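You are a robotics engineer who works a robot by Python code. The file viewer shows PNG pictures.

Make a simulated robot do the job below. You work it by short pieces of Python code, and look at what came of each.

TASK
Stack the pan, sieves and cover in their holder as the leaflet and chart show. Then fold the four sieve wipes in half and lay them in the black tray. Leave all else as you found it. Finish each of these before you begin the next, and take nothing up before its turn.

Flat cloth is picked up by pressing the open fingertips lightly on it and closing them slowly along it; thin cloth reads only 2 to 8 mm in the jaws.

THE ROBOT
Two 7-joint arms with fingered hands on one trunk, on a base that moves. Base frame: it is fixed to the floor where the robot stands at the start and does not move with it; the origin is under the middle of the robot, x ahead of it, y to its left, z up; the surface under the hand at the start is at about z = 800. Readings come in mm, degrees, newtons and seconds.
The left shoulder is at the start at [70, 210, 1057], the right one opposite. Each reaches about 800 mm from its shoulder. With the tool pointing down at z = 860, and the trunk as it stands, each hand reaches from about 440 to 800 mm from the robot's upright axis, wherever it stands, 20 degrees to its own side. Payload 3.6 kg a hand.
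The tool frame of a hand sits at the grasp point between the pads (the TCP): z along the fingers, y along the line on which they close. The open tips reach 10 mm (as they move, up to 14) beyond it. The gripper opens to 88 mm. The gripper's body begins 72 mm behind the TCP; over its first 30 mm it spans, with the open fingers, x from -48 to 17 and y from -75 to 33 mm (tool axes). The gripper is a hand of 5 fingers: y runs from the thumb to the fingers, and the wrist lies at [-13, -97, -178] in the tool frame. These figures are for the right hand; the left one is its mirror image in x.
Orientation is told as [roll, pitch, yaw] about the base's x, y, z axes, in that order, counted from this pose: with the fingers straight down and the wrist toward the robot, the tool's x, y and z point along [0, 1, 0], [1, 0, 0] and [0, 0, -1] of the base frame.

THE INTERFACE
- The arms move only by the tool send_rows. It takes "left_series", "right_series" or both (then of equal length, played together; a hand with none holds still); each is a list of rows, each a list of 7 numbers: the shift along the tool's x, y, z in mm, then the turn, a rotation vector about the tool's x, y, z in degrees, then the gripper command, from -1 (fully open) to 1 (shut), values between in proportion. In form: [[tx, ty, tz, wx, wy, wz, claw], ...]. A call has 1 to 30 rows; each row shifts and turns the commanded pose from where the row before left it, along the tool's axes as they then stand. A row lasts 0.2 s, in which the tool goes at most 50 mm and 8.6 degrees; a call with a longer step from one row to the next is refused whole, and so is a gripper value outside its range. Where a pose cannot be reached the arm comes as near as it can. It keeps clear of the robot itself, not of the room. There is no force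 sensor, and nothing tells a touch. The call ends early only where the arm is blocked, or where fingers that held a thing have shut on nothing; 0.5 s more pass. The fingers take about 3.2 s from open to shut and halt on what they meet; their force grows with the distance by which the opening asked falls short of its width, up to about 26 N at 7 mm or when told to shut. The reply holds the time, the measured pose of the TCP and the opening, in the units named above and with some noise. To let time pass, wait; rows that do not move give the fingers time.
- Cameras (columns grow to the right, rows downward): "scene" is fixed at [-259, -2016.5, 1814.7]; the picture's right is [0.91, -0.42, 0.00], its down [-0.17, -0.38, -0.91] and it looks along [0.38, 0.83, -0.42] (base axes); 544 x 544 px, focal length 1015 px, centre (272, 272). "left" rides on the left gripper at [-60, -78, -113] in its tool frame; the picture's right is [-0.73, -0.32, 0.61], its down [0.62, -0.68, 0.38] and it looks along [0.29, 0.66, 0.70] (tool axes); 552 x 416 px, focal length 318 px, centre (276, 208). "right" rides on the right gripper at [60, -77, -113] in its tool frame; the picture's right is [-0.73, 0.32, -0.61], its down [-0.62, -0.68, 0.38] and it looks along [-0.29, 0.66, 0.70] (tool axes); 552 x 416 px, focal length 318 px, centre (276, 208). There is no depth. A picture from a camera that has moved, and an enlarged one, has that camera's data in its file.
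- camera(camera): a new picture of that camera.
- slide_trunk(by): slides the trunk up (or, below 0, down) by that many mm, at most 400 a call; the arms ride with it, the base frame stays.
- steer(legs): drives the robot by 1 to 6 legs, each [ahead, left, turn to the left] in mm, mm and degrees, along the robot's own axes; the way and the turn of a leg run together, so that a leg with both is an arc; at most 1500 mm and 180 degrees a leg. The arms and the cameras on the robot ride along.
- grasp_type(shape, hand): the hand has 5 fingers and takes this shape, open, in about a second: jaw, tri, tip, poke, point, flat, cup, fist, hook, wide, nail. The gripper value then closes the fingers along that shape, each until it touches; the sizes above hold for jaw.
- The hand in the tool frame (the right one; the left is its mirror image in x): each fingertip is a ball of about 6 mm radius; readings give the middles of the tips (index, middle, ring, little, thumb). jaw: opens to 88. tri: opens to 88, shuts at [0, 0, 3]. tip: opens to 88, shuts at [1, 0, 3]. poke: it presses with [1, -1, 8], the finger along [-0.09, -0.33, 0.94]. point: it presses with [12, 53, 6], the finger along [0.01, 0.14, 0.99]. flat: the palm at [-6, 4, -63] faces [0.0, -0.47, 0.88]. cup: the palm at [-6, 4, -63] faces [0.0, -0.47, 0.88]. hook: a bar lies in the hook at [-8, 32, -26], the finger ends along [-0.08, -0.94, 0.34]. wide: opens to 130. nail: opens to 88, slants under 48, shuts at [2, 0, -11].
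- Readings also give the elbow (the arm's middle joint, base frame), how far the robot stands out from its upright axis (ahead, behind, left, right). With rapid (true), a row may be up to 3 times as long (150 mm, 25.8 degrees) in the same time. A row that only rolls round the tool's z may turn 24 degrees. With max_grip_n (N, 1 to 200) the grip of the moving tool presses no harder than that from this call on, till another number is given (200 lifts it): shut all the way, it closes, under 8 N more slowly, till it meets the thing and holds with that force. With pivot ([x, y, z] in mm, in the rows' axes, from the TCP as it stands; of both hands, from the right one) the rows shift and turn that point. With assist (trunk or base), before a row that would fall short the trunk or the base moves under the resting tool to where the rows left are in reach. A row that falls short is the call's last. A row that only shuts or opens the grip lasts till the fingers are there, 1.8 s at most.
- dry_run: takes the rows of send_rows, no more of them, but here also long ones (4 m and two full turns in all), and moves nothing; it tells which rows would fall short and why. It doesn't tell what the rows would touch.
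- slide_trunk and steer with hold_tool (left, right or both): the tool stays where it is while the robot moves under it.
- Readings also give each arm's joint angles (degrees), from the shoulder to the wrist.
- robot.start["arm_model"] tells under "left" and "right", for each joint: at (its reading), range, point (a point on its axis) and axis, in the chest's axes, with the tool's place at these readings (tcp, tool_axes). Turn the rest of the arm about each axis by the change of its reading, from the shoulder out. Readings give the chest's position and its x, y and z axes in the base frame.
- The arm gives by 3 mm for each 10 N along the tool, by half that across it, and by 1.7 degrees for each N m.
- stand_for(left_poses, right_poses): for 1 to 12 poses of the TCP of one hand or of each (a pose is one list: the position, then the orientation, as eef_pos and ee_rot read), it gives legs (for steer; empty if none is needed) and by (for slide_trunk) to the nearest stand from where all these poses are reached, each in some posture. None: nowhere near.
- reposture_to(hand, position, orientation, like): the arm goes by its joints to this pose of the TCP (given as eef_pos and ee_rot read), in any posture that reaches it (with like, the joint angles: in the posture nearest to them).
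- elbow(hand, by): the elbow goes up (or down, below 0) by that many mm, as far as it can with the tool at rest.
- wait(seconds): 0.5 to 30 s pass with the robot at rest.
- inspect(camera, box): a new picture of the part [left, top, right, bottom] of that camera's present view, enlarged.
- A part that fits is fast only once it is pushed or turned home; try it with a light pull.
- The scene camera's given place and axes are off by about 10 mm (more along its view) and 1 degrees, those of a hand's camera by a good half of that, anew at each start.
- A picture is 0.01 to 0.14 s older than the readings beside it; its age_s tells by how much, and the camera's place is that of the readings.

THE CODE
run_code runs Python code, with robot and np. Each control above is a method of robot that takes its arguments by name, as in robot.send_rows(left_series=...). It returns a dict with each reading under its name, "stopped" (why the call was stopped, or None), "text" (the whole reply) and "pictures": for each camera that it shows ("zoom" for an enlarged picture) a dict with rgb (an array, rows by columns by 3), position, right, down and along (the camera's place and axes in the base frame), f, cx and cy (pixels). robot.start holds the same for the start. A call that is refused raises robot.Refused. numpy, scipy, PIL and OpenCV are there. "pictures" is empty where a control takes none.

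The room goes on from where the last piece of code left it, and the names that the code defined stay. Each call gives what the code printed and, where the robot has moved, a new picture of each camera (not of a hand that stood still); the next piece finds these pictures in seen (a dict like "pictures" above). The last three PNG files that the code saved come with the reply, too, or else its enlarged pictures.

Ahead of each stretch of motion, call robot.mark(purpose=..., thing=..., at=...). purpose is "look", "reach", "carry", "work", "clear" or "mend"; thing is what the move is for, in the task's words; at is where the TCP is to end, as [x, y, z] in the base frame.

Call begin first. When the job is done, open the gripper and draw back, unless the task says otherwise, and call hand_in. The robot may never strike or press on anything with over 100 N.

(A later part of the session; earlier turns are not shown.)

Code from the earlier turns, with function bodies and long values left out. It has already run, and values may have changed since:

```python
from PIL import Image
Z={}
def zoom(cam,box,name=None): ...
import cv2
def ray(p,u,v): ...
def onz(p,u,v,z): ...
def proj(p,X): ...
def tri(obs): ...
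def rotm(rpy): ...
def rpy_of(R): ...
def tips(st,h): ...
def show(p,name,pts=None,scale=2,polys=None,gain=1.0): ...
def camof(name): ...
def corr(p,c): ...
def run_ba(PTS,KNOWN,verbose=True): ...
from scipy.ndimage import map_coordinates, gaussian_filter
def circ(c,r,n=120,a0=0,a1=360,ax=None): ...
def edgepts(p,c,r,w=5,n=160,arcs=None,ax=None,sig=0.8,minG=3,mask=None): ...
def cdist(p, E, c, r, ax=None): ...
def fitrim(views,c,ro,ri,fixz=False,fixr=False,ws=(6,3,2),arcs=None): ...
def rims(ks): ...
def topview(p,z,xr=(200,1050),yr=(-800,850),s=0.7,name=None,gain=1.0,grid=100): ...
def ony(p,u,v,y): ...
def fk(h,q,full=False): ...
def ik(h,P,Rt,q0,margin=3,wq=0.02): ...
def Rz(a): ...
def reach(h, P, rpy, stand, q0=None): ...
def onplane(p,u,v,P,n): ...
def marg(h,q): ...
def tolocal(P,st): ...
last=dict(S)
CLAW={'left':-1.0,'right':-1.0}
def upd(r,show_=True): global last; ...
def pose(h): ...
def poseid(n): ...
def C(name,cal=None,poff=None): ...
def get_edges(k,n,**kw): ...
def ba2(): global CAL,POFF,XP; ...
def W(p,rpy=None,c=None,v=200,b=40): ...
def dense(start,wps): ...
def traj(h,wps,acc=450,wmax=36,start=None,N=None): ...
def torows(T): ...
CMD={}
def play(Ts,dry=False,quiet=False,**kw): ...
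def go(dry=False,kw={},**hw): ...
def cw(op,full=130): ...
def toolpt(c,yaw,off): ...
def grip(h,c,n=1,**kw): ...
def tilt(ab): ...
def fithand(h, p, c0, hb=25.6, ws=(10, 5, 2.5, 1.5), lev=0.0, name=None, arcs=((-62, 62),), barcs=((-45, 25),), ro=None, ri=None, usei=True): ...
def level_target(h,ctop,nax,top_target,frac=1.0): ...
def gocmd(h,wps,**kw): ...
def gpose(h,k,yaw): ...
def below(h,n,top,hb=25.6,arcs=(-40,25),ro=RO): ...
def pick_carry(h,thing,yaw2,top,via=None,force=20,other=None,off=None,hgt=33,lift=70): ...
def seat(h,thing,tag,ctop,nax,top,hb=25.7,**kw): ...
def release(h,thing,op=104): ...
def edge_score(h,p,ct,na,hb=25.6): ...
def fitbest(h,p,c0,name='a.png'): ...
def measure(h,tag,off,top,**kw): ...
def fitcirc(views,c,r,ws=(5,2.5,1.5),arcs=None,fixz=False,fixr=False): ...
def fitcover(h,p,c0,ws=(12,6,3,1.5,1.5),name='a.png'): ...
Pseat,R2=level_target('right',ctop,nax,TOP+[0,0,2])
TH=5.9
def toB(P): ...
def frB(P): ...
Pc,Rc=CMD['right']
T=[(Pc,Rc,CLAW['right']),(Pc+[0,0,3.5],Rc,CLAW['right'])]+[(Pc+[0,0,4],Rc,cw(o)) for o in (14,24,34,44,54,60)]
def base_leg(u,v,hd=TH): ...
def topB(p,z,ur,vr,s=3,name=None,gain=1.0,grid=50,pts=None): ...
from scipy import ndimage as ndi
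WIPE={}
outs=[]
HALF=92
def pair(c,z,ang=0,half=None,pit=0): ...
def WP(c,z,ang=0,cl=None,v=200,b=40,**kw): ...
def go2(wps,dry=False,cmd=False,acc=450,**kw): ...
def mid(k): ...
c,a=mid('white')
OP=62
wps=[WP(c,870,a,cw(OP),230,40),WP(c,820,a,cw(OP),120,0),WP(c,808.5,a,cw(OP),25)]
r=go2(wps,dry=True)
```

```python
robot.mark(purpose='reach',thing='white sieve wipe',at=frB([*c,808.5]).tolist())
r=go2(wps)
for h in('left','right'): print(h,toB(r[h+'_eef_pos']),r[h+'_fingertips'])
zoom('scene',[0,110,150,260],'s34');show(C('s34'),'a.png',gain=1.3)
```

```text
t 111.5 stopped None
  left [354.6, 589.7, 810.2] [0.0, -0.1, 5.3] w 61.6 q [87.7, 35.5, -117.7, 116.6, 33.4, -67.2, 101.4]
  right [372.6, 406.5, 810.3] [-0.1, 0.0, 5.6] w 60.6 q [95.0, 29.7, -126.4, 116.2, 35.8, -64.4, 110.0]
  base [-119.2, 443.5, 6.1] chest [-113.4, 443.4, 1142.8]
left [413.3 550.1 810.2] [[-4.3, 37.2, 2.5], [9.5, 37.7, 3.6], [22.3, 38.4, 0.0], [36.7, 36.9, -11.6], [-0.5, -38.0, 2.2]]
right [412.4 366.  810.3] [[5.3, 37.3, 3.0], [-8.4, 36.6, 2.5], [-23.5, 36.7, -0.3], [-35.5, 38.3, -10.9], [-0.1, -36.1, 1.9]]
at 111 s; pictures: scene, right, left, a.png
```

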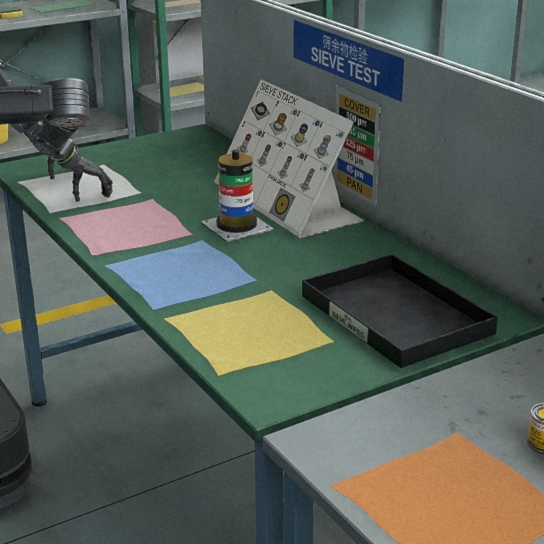

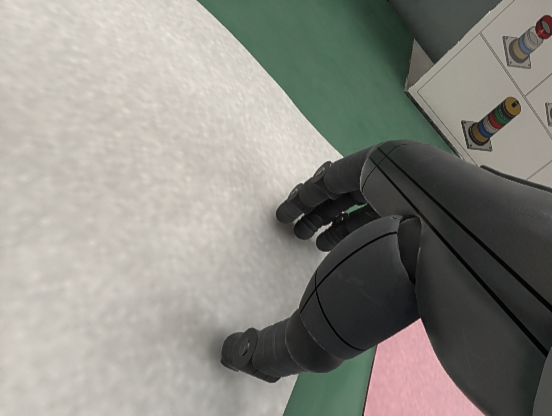

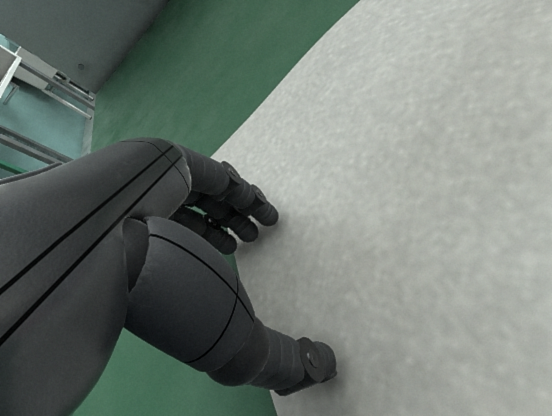

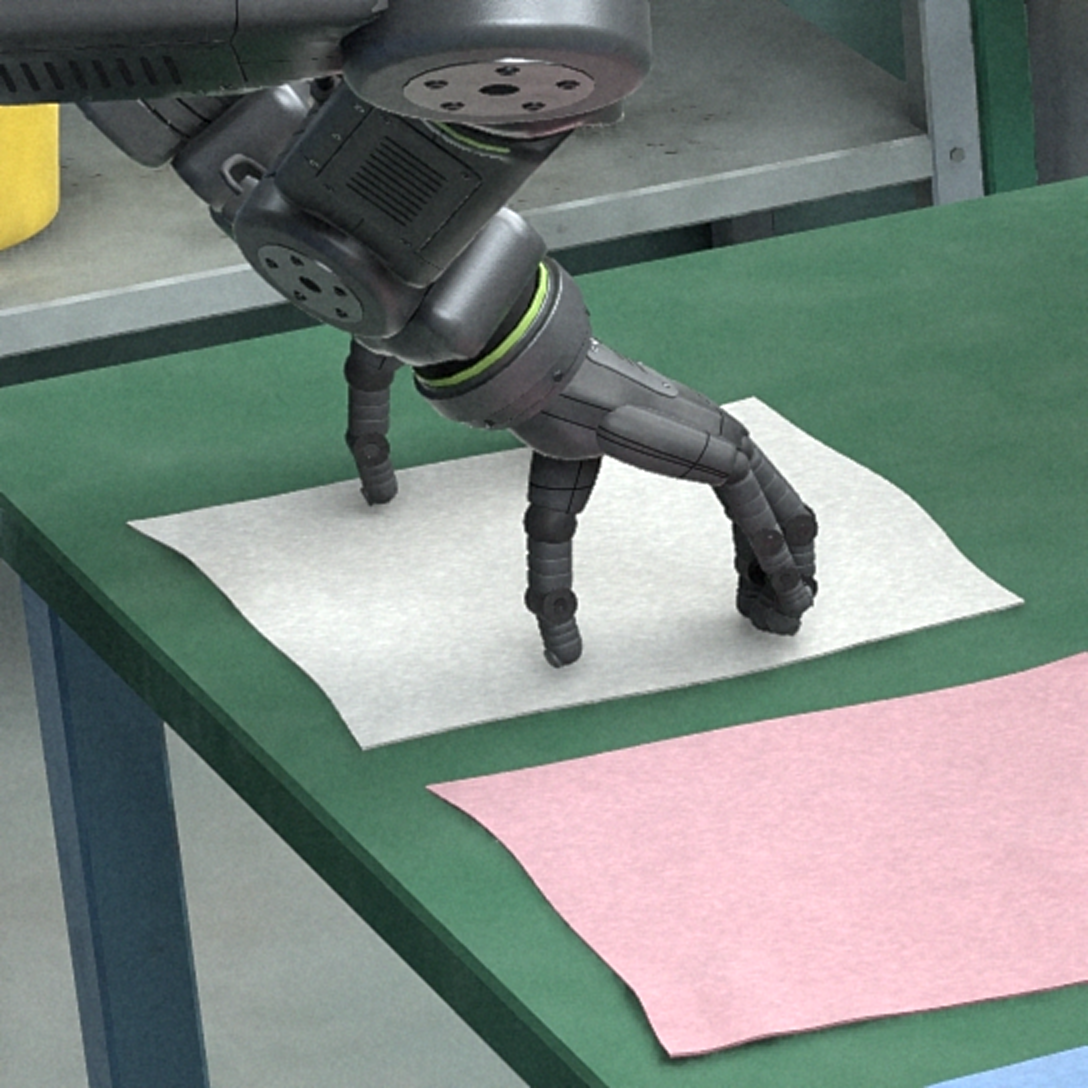

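```python
zoom('scene',[62,168,122,228],'s34b');show(C('s34b'),'a.png',gain=1.2)
zoom('right',[190,170,370,390],'r34');show(C('r34'),'b.png',gain=1.2)
zoom('left',[190,170,370,400],'l34');show(C('l34'),'c.png',gain=1.2)
```

```text
at 111 s; pictures: a.png, b.png, c.png
```

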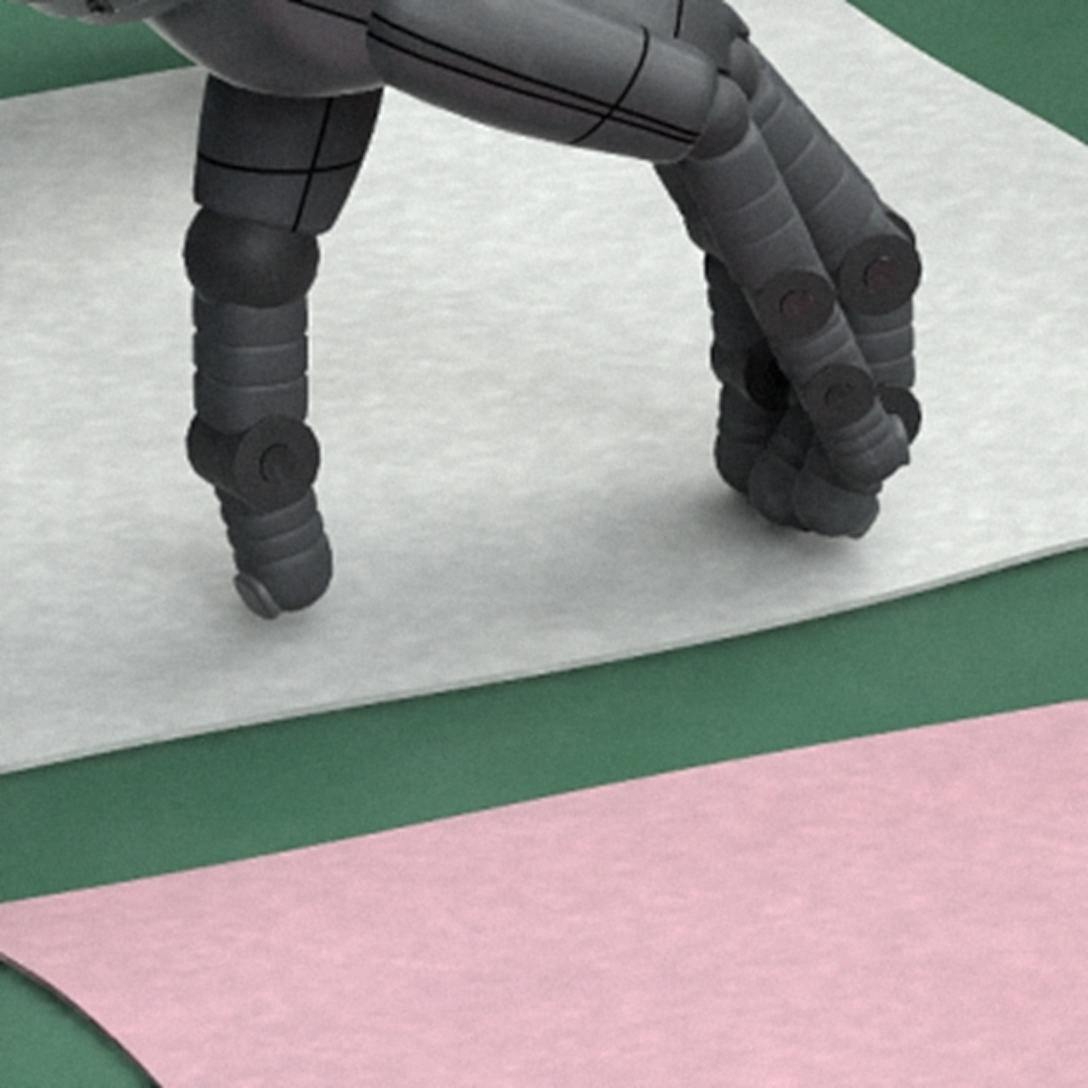

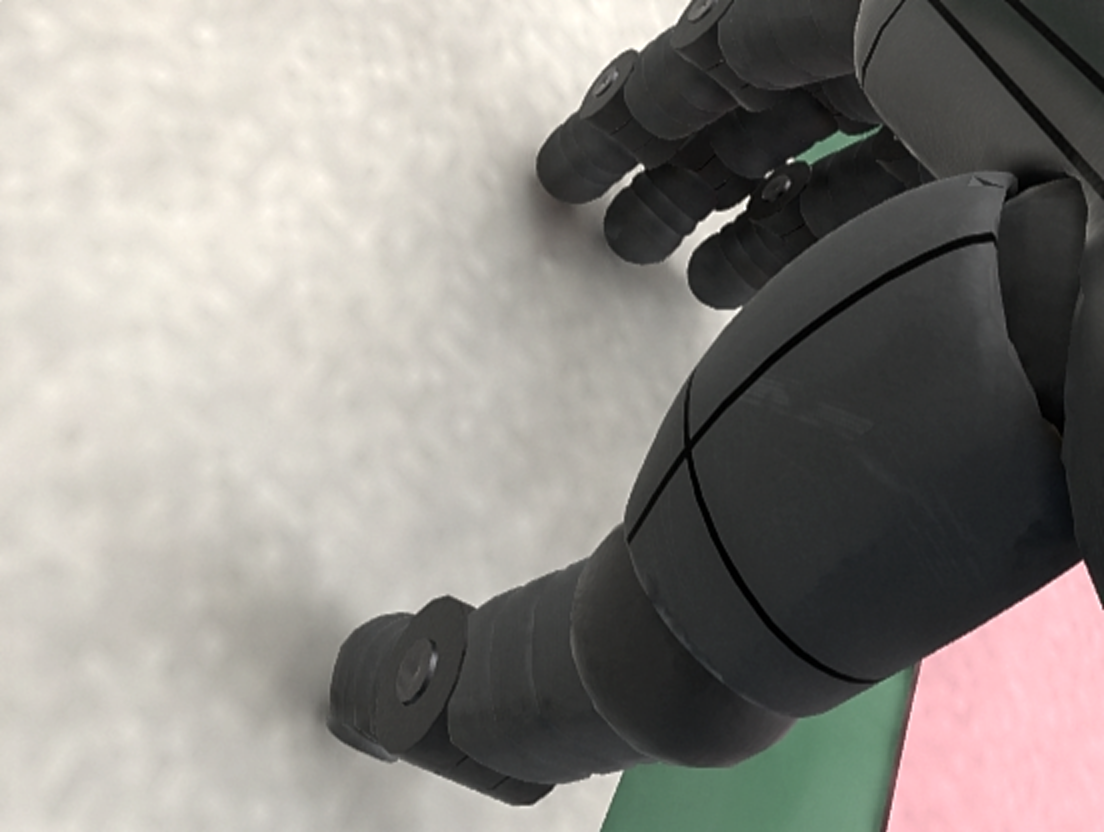

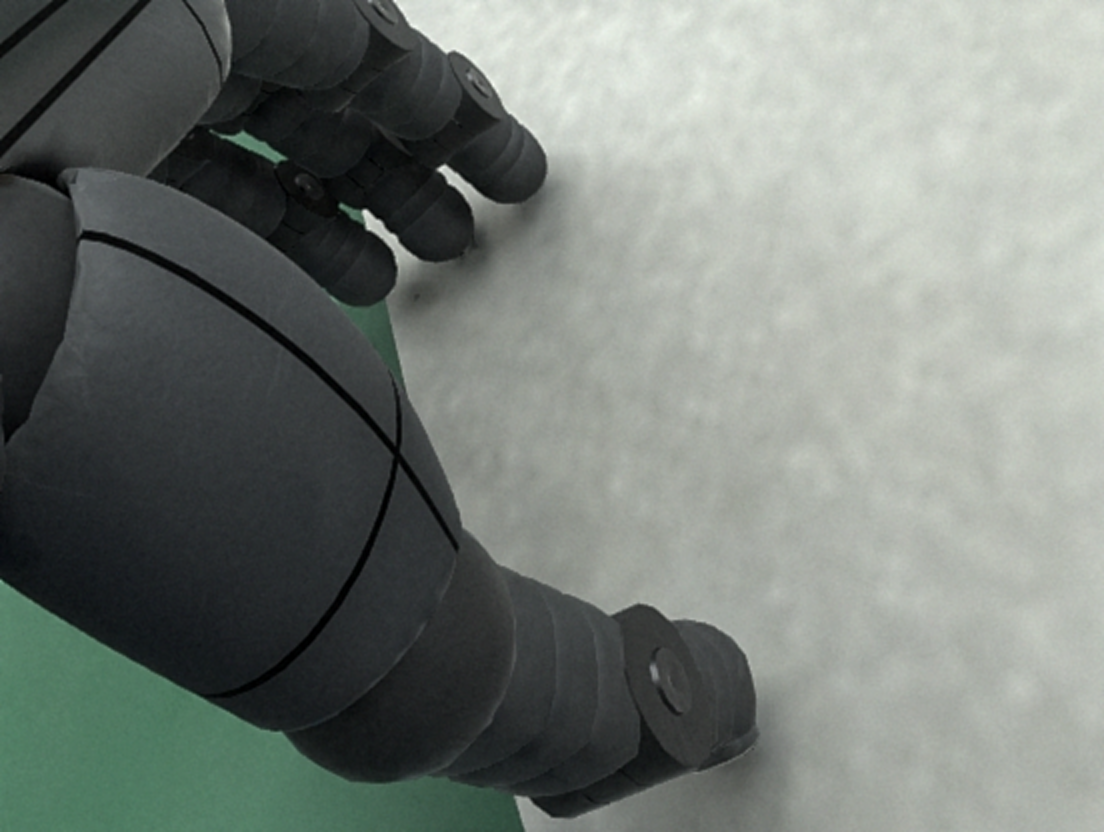

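```python
def close2(o0,o1,n,dz=0,**kw):
    Ts={}
    for h in('left','right'):
        P,R=CMD[h]
        Ts[h]=[(P+[0,0,dz*min(1,i/max(1,min(n,2)))],R,cw(o0+(o1-o0)*i/n)) for i in range(n+1)]
    r=play(Ts,**kw)
    for h in('left','right'): print(h,toB(r[h+'_eef_pos']),r[h+'_fingertips'])
    return r
robot.mark(purpose='work',thing='white sieve wipe',at=frB([*c,808.5]).tolist())
r=close2(OP,40,6,dz=-0.7,max_grip_n=26)
zoom('scene',[10,125,150,265],'s35');show(C('s35'),'a.png',gain=1.2)
topB(C('s35'),801.3,(255,565),(304,608),3,name='b.png',pts=WIPE['white']['cs'])
```

```text
STOPPED time: 113.7
left_eef_pos: [355.6, 590.1, 810.1]
left_ee_rot: [0.1, -0.5, 5.4]
left_width: 47.2
left_shape: wide
left_fingertips: [[-5.6, 30.5, 3.5], [8.2, 29.7, 3.1], [22.6, 30.0, 0.4], [36.0, 31.8, -9.9], [0.2, -31.0, 2.1]]
left_joint angles: [87.5, 35.4, -117.7, 116.5, 32.9, -67.4, 101.6]
left_elbow: [177.0, 843.0, 1118.0]
right_eef_pos: [373.9, 406.2, 809.9]
right_ee_rot: [-0.2, -0.3, 5.6]
right_width: 47.6
right_shape: wide
right_fingertips: [[5.3, 30.5, 3.1], [-8.6, 28.8, 2.5], [-23.0, 28.5, 0.6], [-35.9, 30.3, -9.8], [-0.8, -31.0, 2.1]]
right_joint angles: [94.8, 29.7, -126.4, 116.0, 35.4, -64.5, 110.1]
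right_elbow: [266.0, 140.0, 1149.0]
left joints allow a turn about the tool's z of: [60.0, -110.0]
right joints allow a turn about the tool's z of: [110.0, -60.0]
trunk travel left (down, up): [-679.0, 261.0]
robot x, y, heading: [-119.2, 443.5, 6.2]
stands out: [540.0, 270.0, 440.0, 410.0]
chest position: [-113.7, 443.7, 1142.7]
chest axes: [[0.9944, 0.1054, -0.0027], [-0.1054, 0.9944, -0.0004], [0.0027, 0.0007, 1.0]]
stopped in row 4 (right hand): the held thing left the tool; the commanded pose is now the measured one
t 113.7 stopped stopped in row 4 (right hand): the held thing left the tool; the commanded pose is now the measured one
  left [355.6, 590.1, 810.1] [0.1, -0.5, 5.4] w 47.2 q [87.5, 35.4, -117.7, 116.5, 32.9, -67.4, 101.6]
  right [373.9, 406.2, 809.9] [-0.2, -0.3, 5.6] w 47.6 q [94.8, 29.7, -126.4, 116.0, 35.4, -64.5, 110.1]
  base [-119.2, 443.5, 6.2] chest [-113.7, 443.7, 1142.7]
left [414.4 550.4 810.1] [[-5.6, 30.5, 3.5], [8.2, 29.7, 3.1], [22.6, 30.0, 0.4], [36.0, 31.8, -9.9], [0.2, -31.0, 2.1]]
right [413.7 365.6 809.9] [[5.3, 30.5, 3.1], [-8.6, 28.8, 2.5], [-23.0, 28.5, 0.6], [-35.9, 30.3, -9.8], [-0.8, -31.0, 2.1]]
at 114 s; pictures: scene, right, left, a.png, b.png
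```

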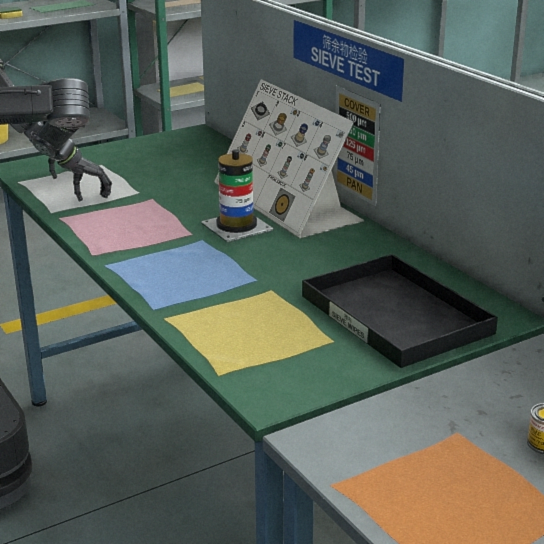

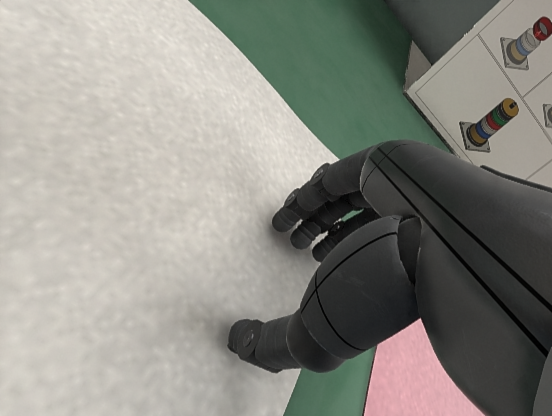

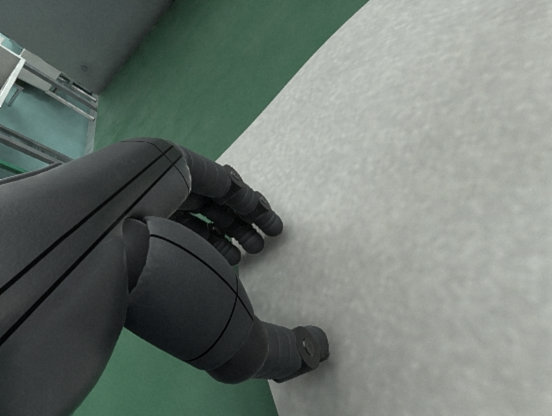

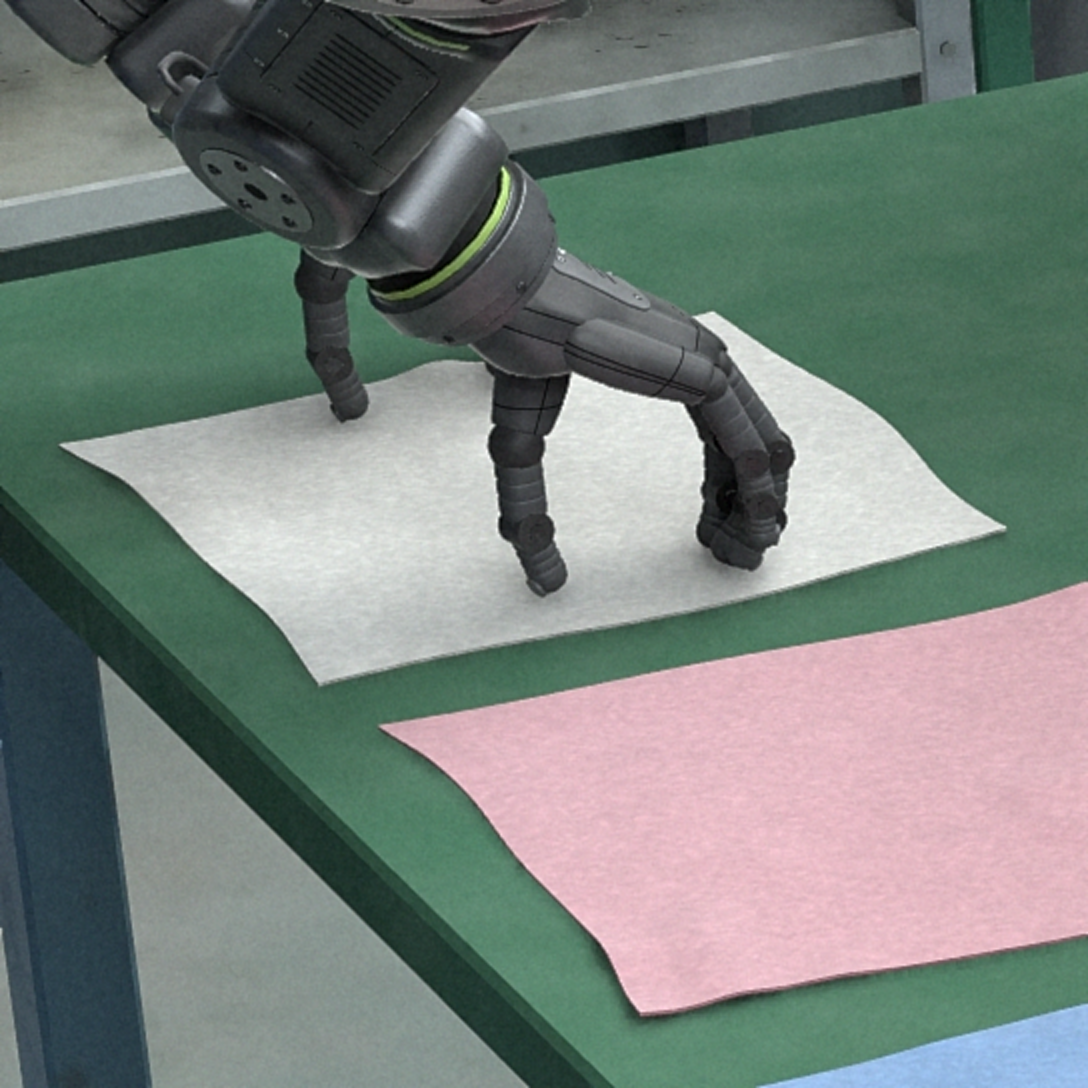

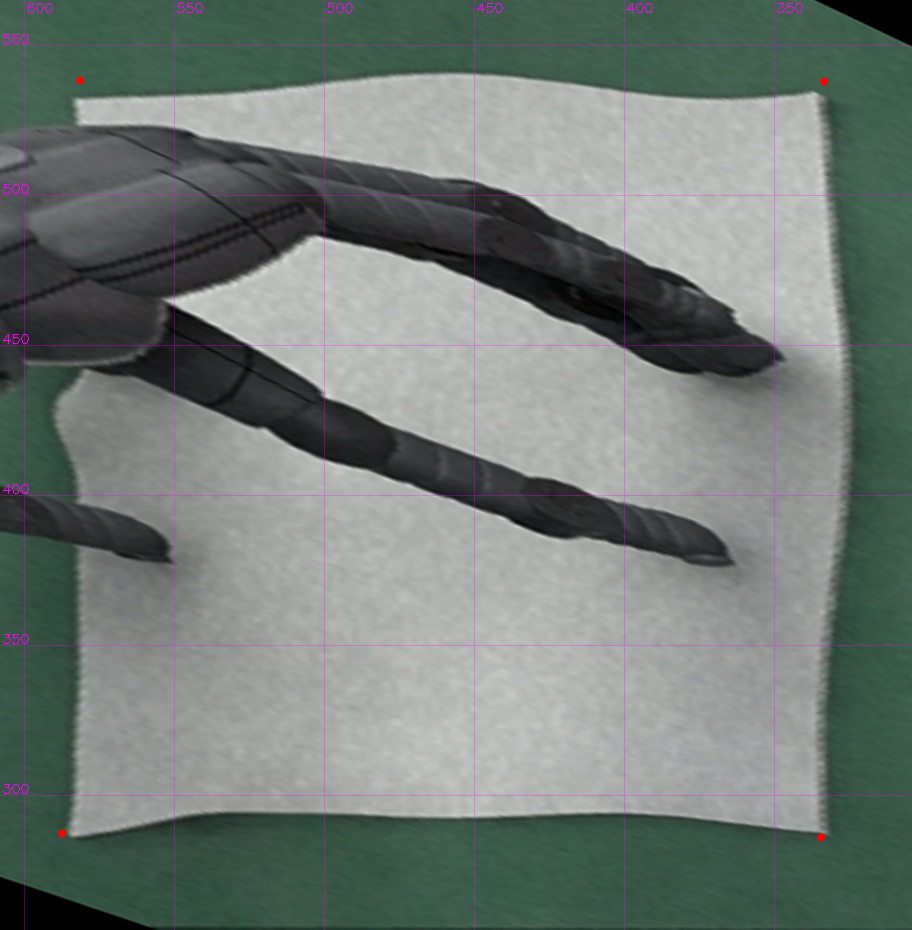

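```python
def pinch(o0,c,a,zp=807.8,pit=-1.3,step=3.6,o1=0,maxtry=4):
    for t in range(maxtry):
        tg=pair(c,zp,a,pit=pit);n=int(np.ceil((o0-o1)/step));Ts={}
        for h in('left','right'):
            P,R=CMD[h]
            Ts[h]=[(P,R,cw(o0))]+([(tg[h][0],tg[h][1],cw(o0))] if np.linalg.norm(P-tg[h][0])>.3 else [])+[(tg[h][0],tg[h][1],cw(o0+(o1-o0)*i/n)) for i in range(1,n+1)]
        rows={h:torows(T) for h,T in Ts.items()}
        r=upd(robot.send_rows(left_series=rows['left'],right_series=rows['right'],max_grip_n=26),False)
        print('stopped',r['stopped'],[ (r[h+'_width'],toB(r[h+'_eef_pos']).round(1).tolist(),r[h+'_ee_rot']) for h in('left','right')])
        if not r['stopped']:
            for h in tg: CMD[h]=tg[h];CLAW[h]=cw(o1)
            break
        for h in tg: CMD[h]=pose(h)
        o0=max(min(r['left_width'],r['right_width']),o1+1)
        for h in tg: CLAW[h]=cw(o0)
    for h in('left','right'): print(h,r[h+'_fingertips'])
    return r
for h in('left','right'): CMD[h]=pose(h)
r=pinch(47.3,c,a,o1=26,maxtry=2)
zoom('scene',[10,125,150,265],'s36');show(C('s36'),'a.png',gain=1.2)
topB(C('s36'),801.3,(255,565),(304,608),3,name='b.png',pts=WIPE['white']['cs'])
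```

```text
stopped None [(25.2, [414.6, 549.2, 809.5], [-0.2, -1.1, 5.3]), (20.6, [413.6, 365.5, 809.4], [0.1, -1.3, 5.3])]
left [[-6.2, 18.6, 2.6], [9.5, 18.5, 2.8], [22.7, 19.3, 0.4], [35.4, 21.1, -10.1], [0.0, -15.8, 1.7]]
right [[5.9, 14.6, 2.8], [-8.8, 19.6, 3.6], [-23.1, 12.2, 1.0], [-35.6, 13.1, -9.6], [-0.1, -11.2, 1.4]]
at 117 s; pictures: scene, right, left, a.png, b.png
```

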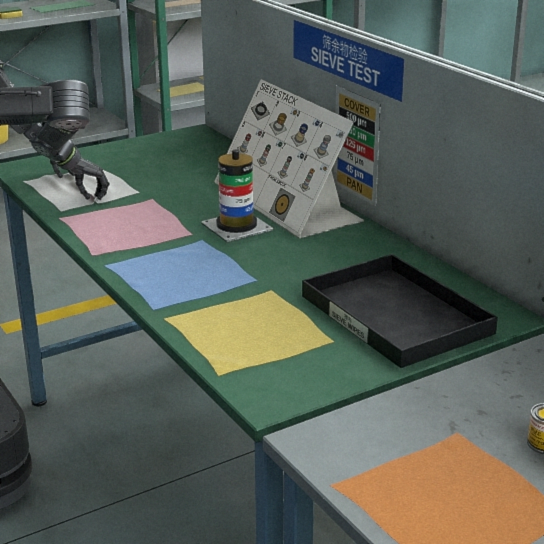

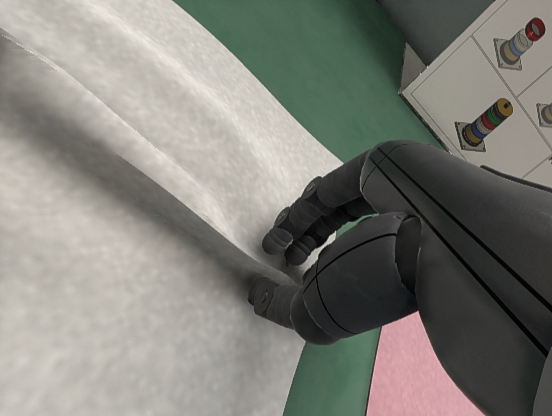

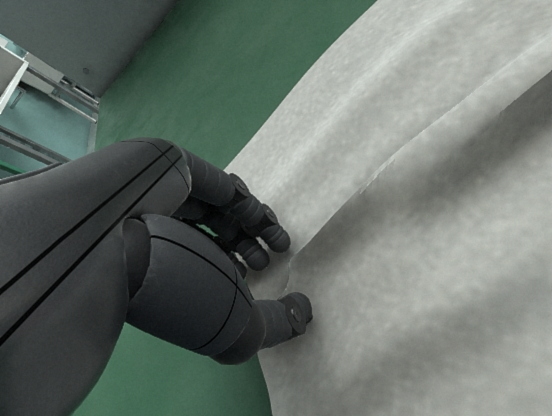

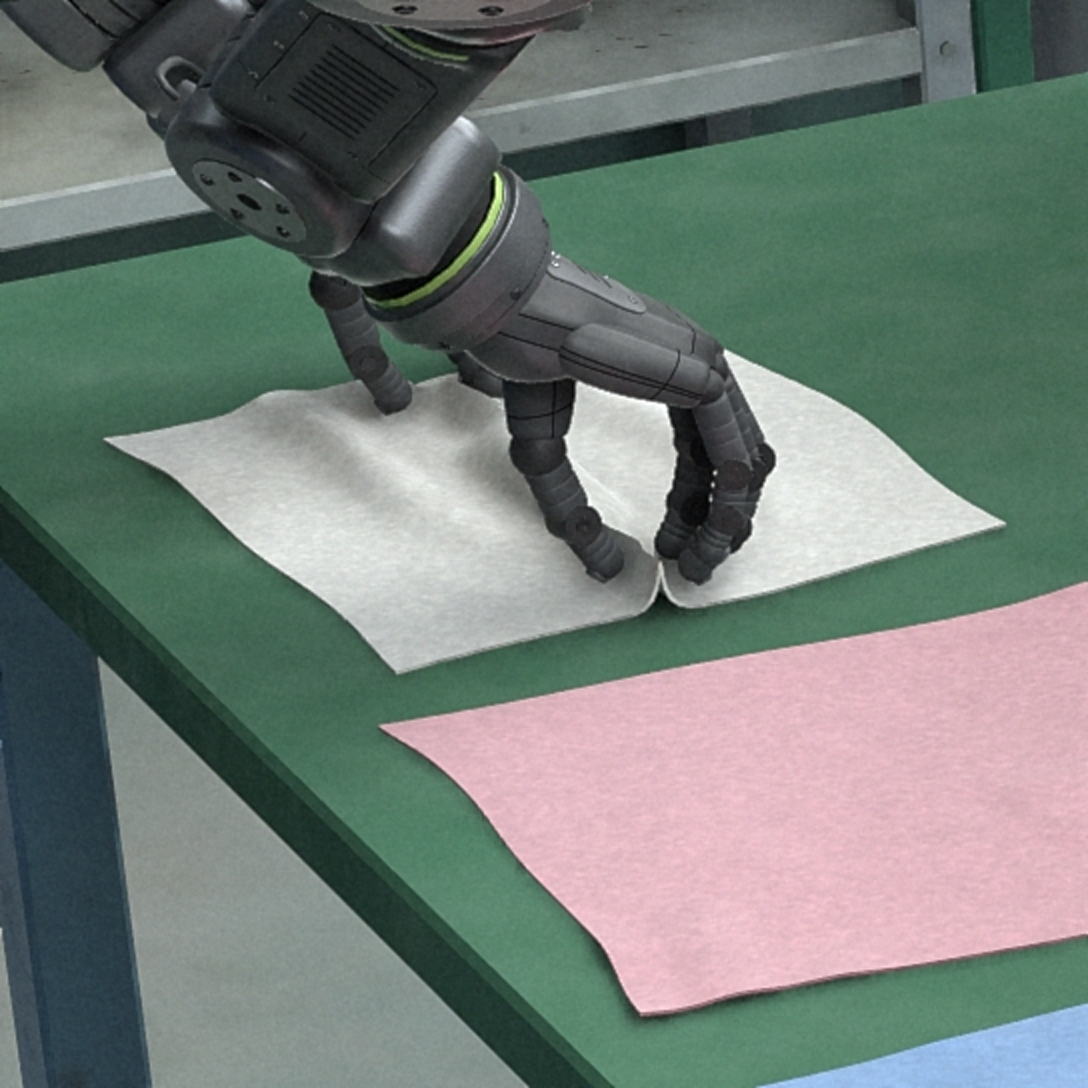

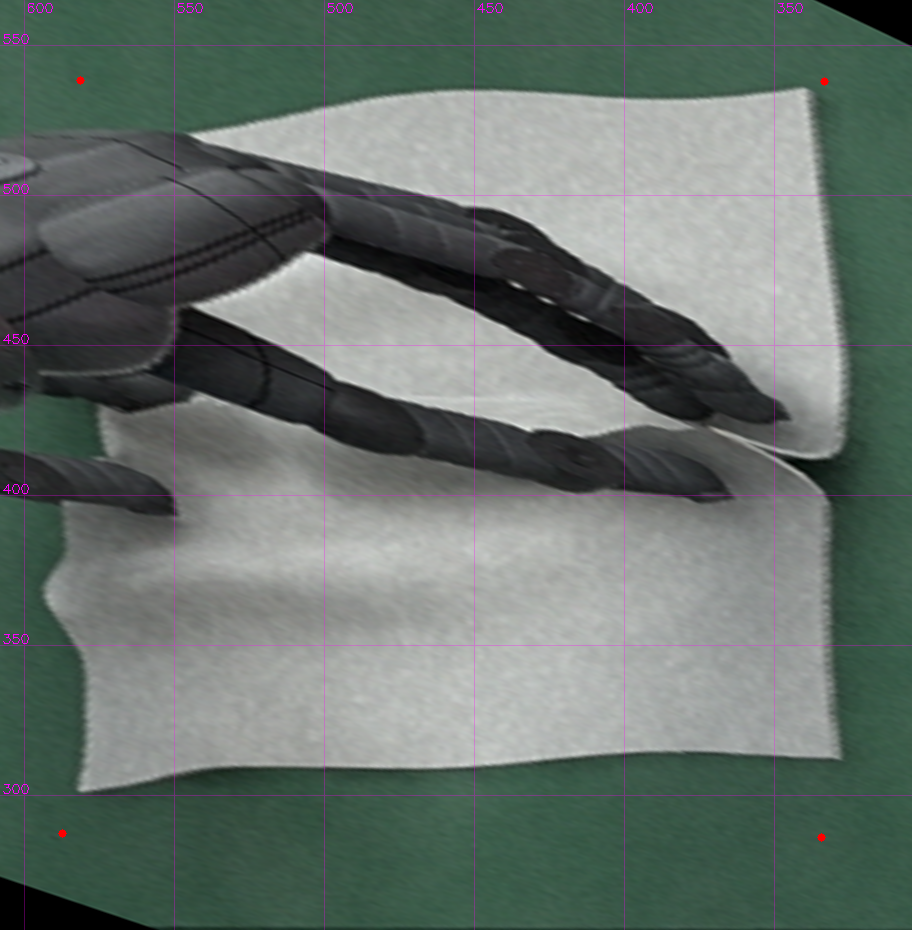

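```python
Z['l36']=seen['left'];Z['r36']=seen['right']
a1=topB(C('l36'),801.3,(330,580),(400,620),2.4)[1];a2=topB(C('r36'),801.3,(330,580),(300,520),2.4)[1]
Image.fromarray(np.hstack([a1,a2])).save('a.png')
zoom('scene',[62,168,122,228],'s36b');show(C('s36b'),'b.png',gain=1.2)
zoom('scene',[40,150,115,200],'s36c');show(C('s36c'),'c.png',gain=1.2)
for h in('left','right'): print(h,toB(tips(last,h)))
```

```text
left [[433.2 542.8 807.3]
 [433.3 558.5 807. ]
 [434.2 571.7 809.4]
 [435.9 584.4 819.9]
 [398.9 549.3 807.5]]
right [[428.3 371.3 806.9]
 [433.1 356.5 806.2]
 [425.5 342.3 808.6]
 [426.1 329.8 819.2]
 [402.4 365.5 807.7]]
at 117 s; pictures: a.png, b.png, c.png
```

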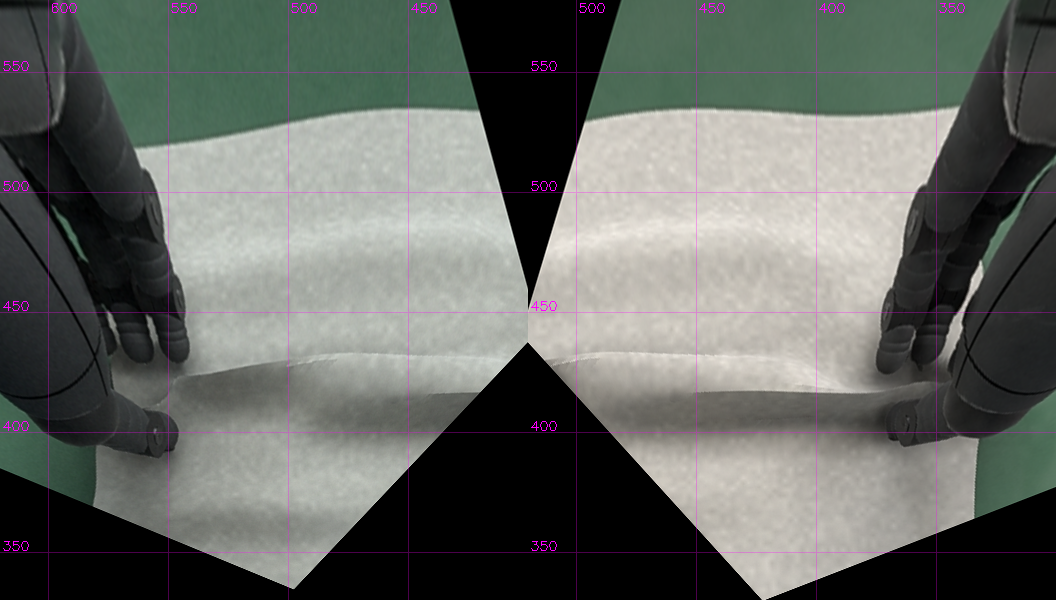

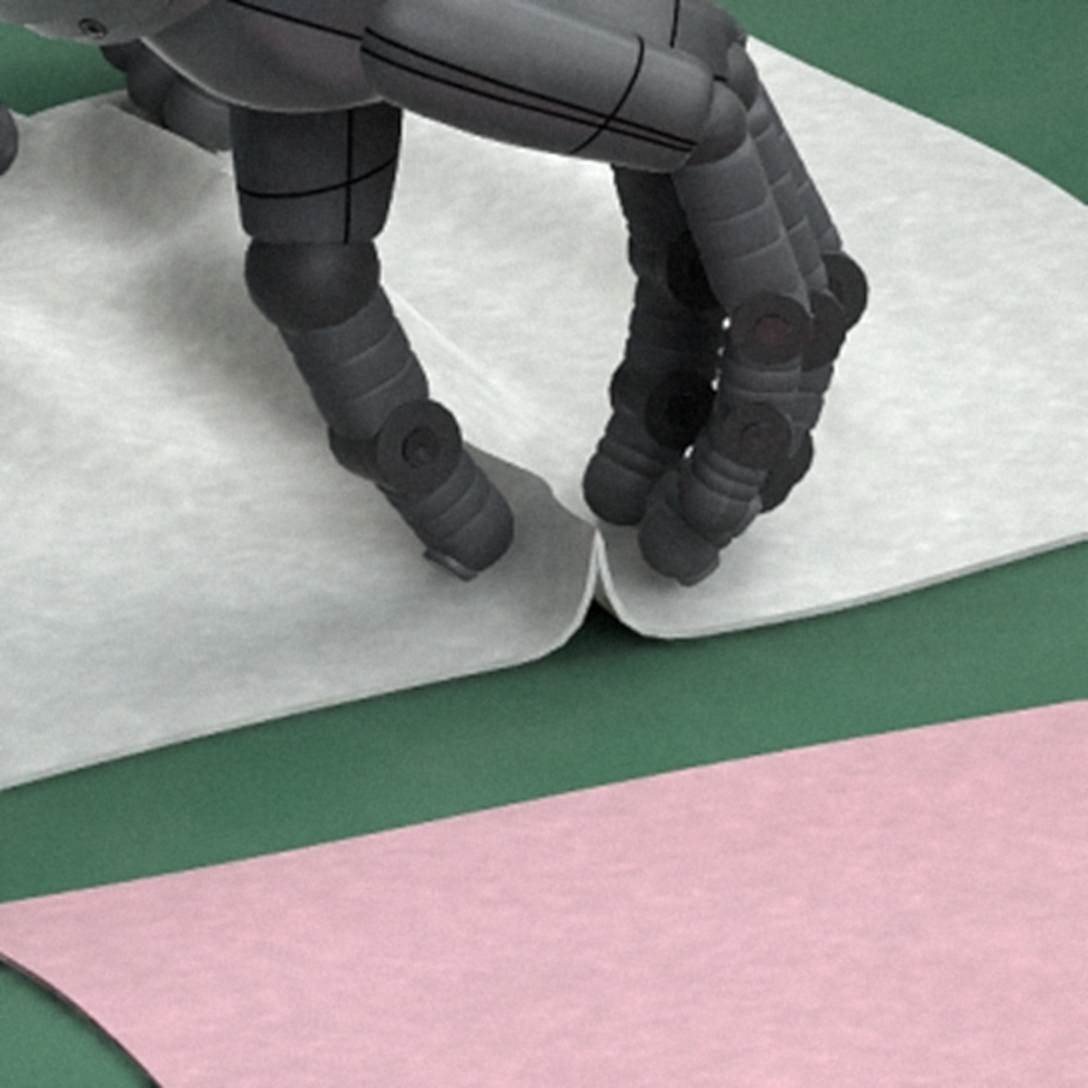

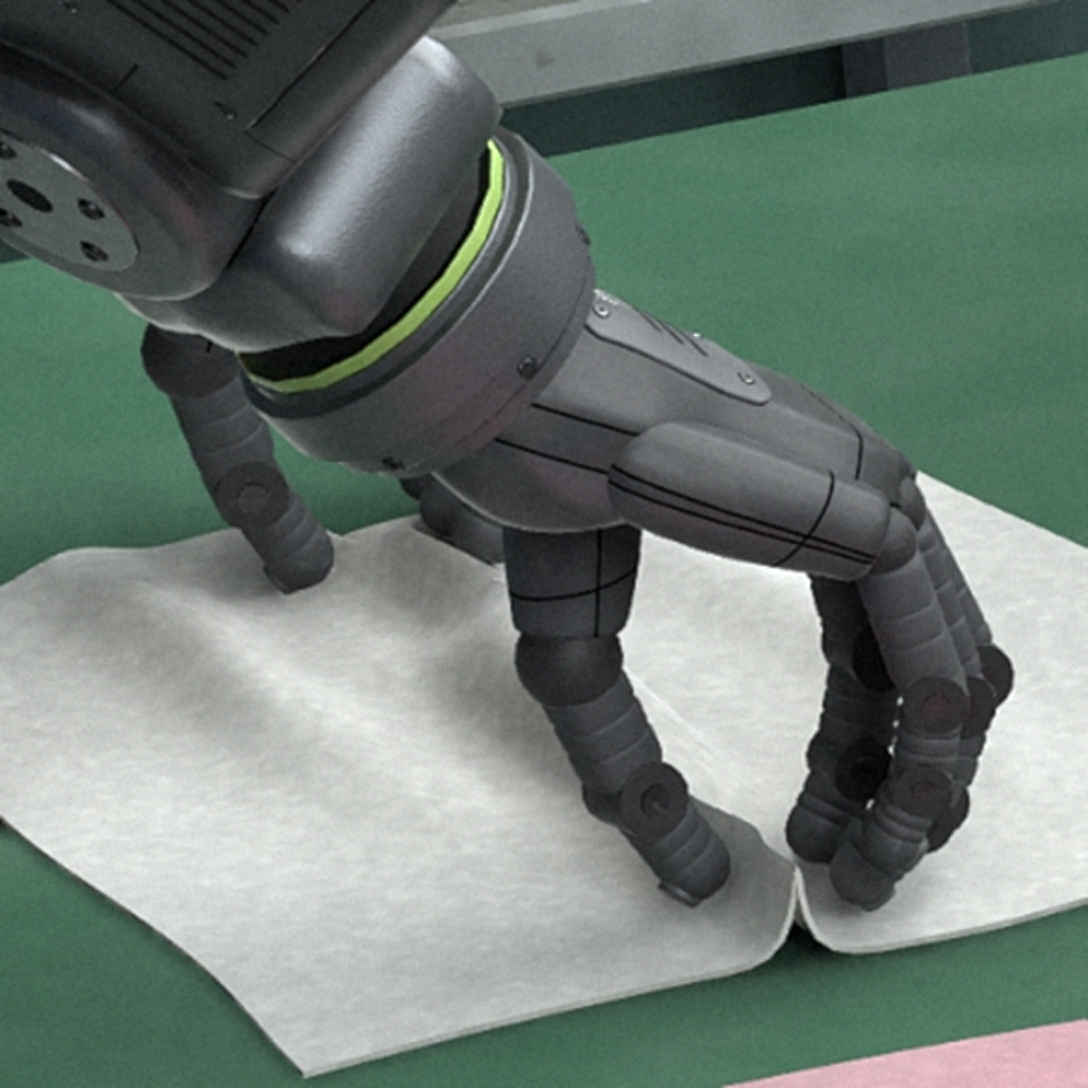

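```python
robot.mark(purpose='mend',thing='white sieve wipe',at=frB([416,457,815]).tolist())
Ts={}
for h,du,o0 in(('left',-4,25),('right',8,22)):
    P,R=CMD[h];R2=Rz(TH+a)@rotm([0,-0.8,0]);P2=P+frB([du,0,0])
    Ts[h]=[(P,R,cw(o0)),(P+[0,0,5],R,cw(o0)),(P+[0,0,8],R,cw(o0+7))]+[(P+(P2-P)*s+[0,0,8],R2,cw(o0+7+(50-o0-7)*s)) for s in(.33,.67,1,1)]
r=play(Ts)
zoom('scene',[10,125,150,265],'s37');show(C('s37'),'a.png',gain=1.2)
Z['l37']=r['pictures']['left'];Z['r37']=r['pictures']['right']
a0=topB(C('s37'),801.3,(280,580),(304,608),2.2,pts=WIPE['white']['cs'])[1]
a1=topB(C('l37'),801.3,(280,580),(420,620),2.2)[1]
Image.fromarray(np.hstack([a1,a0])).save('b.png')
for h in('left','right'): print(h,toB(tips(last,h)))
```

```text
t 119.8 stopped None
  left [352.1, 588.8, 815.2] [0.1, -0.5, 5.3] w 50.0 q [87.8, 35.9, -117.2, 117.8, 33.1, -68.4, 101.5]
  right [380.4, 407.6, 815.2] [0.3, -0.7, 5.3] w 48.6 q [95.0, 30.1, -125.4, 115.4, 35.9, -64.2, 109.4]
  base [-119.2, 443.5, 6.1] chest [-113.2, 443.3, 1142.7]
Traceback (most recent call last):
  File "code58", line 9, in <module>
    Z['l37']=r['pictures']['left'];Z['r37']=r['pictures']['right']
             ~~~~~~~~~~~~~^^^^^^^^
KeyError: 'left'
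at 120 s; pictures: scene, right, left, a.png
```

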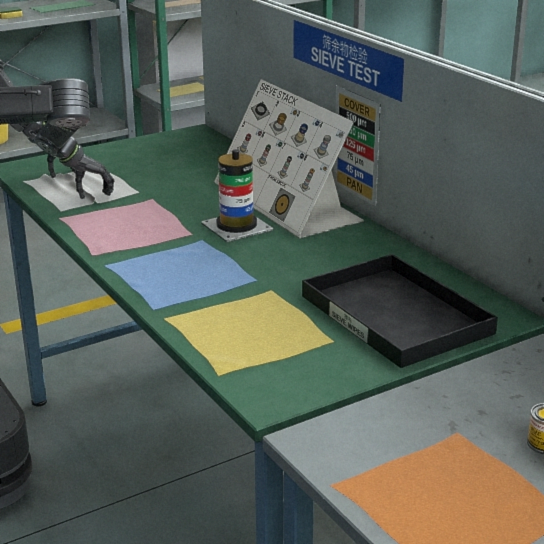

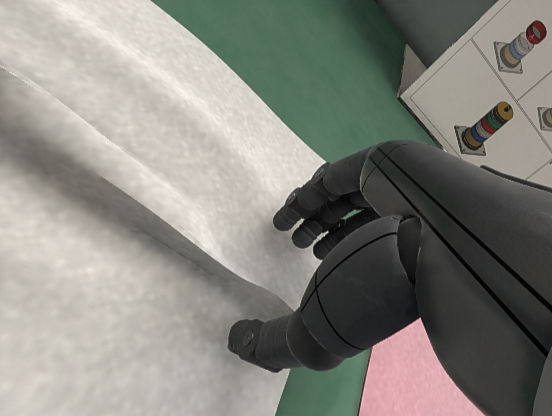

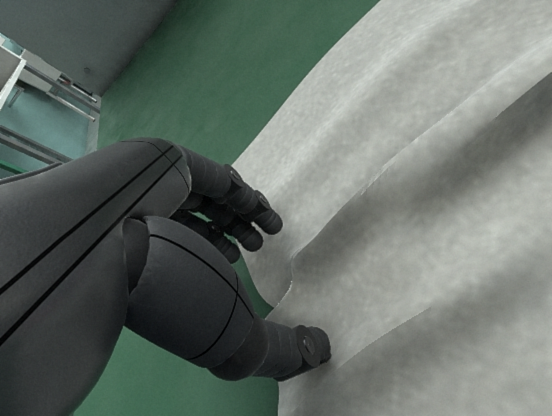

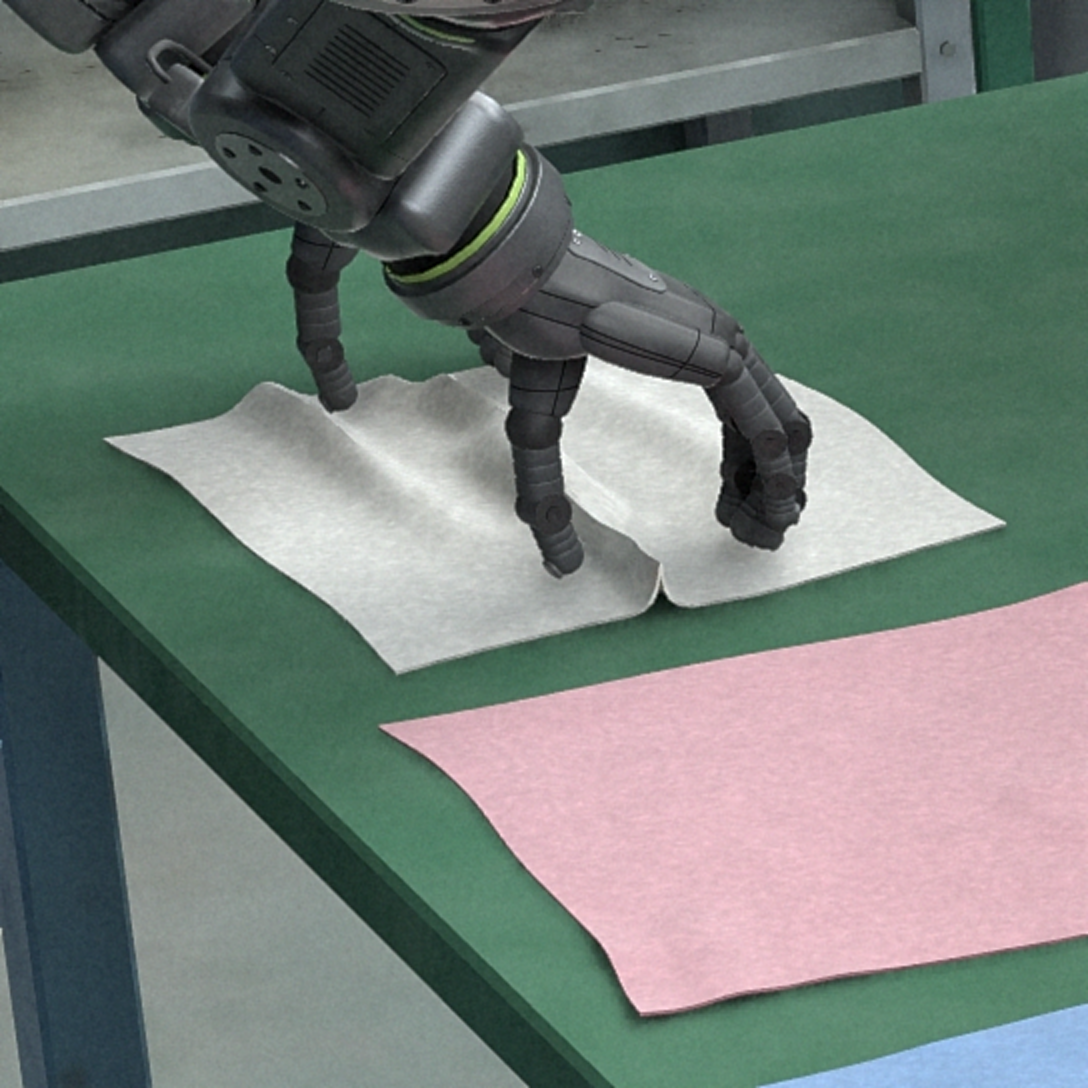

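```python
Z['l37']=seen['left'];Z['r37']=seen['right']
a0=topB(C('s37'),801.3,(280,580),(304,608),2.2,pts=WIPE['white']['cs'])[1]
a1=topB(C('l37'),801.3,(280,580),(420,620),2.2)[1]
Image.fromarray(np.hstack([a1,a0])).save('b.png')
zoom('scene',[20,150,95,200],'s37c');show(C('s37c'),'c.png',gain=1.1)
zoom('left',[200,130,480,416],'l37z');show(C('l37z'),'a.png',gain=1.2)
for h in('left','right'): print(h,toB(tips(last,h)))
```

```text
left [[442.5 544.6 812.3]
 [442.3 557.3 812.7]
 [442.4 572.6 815.4]
 [443.4 584.5 825.8]
 [379.  549.9 812.3]]
right [[452.1 370.5 812.6]
 [449.8 356.9 812.1]
 [451.1 343.2 814.7]
 [452.8 330.  825.5]
 [388.3 366.9 813.2]]
at 120 s; pictures: b.png, c.png, a.png
```

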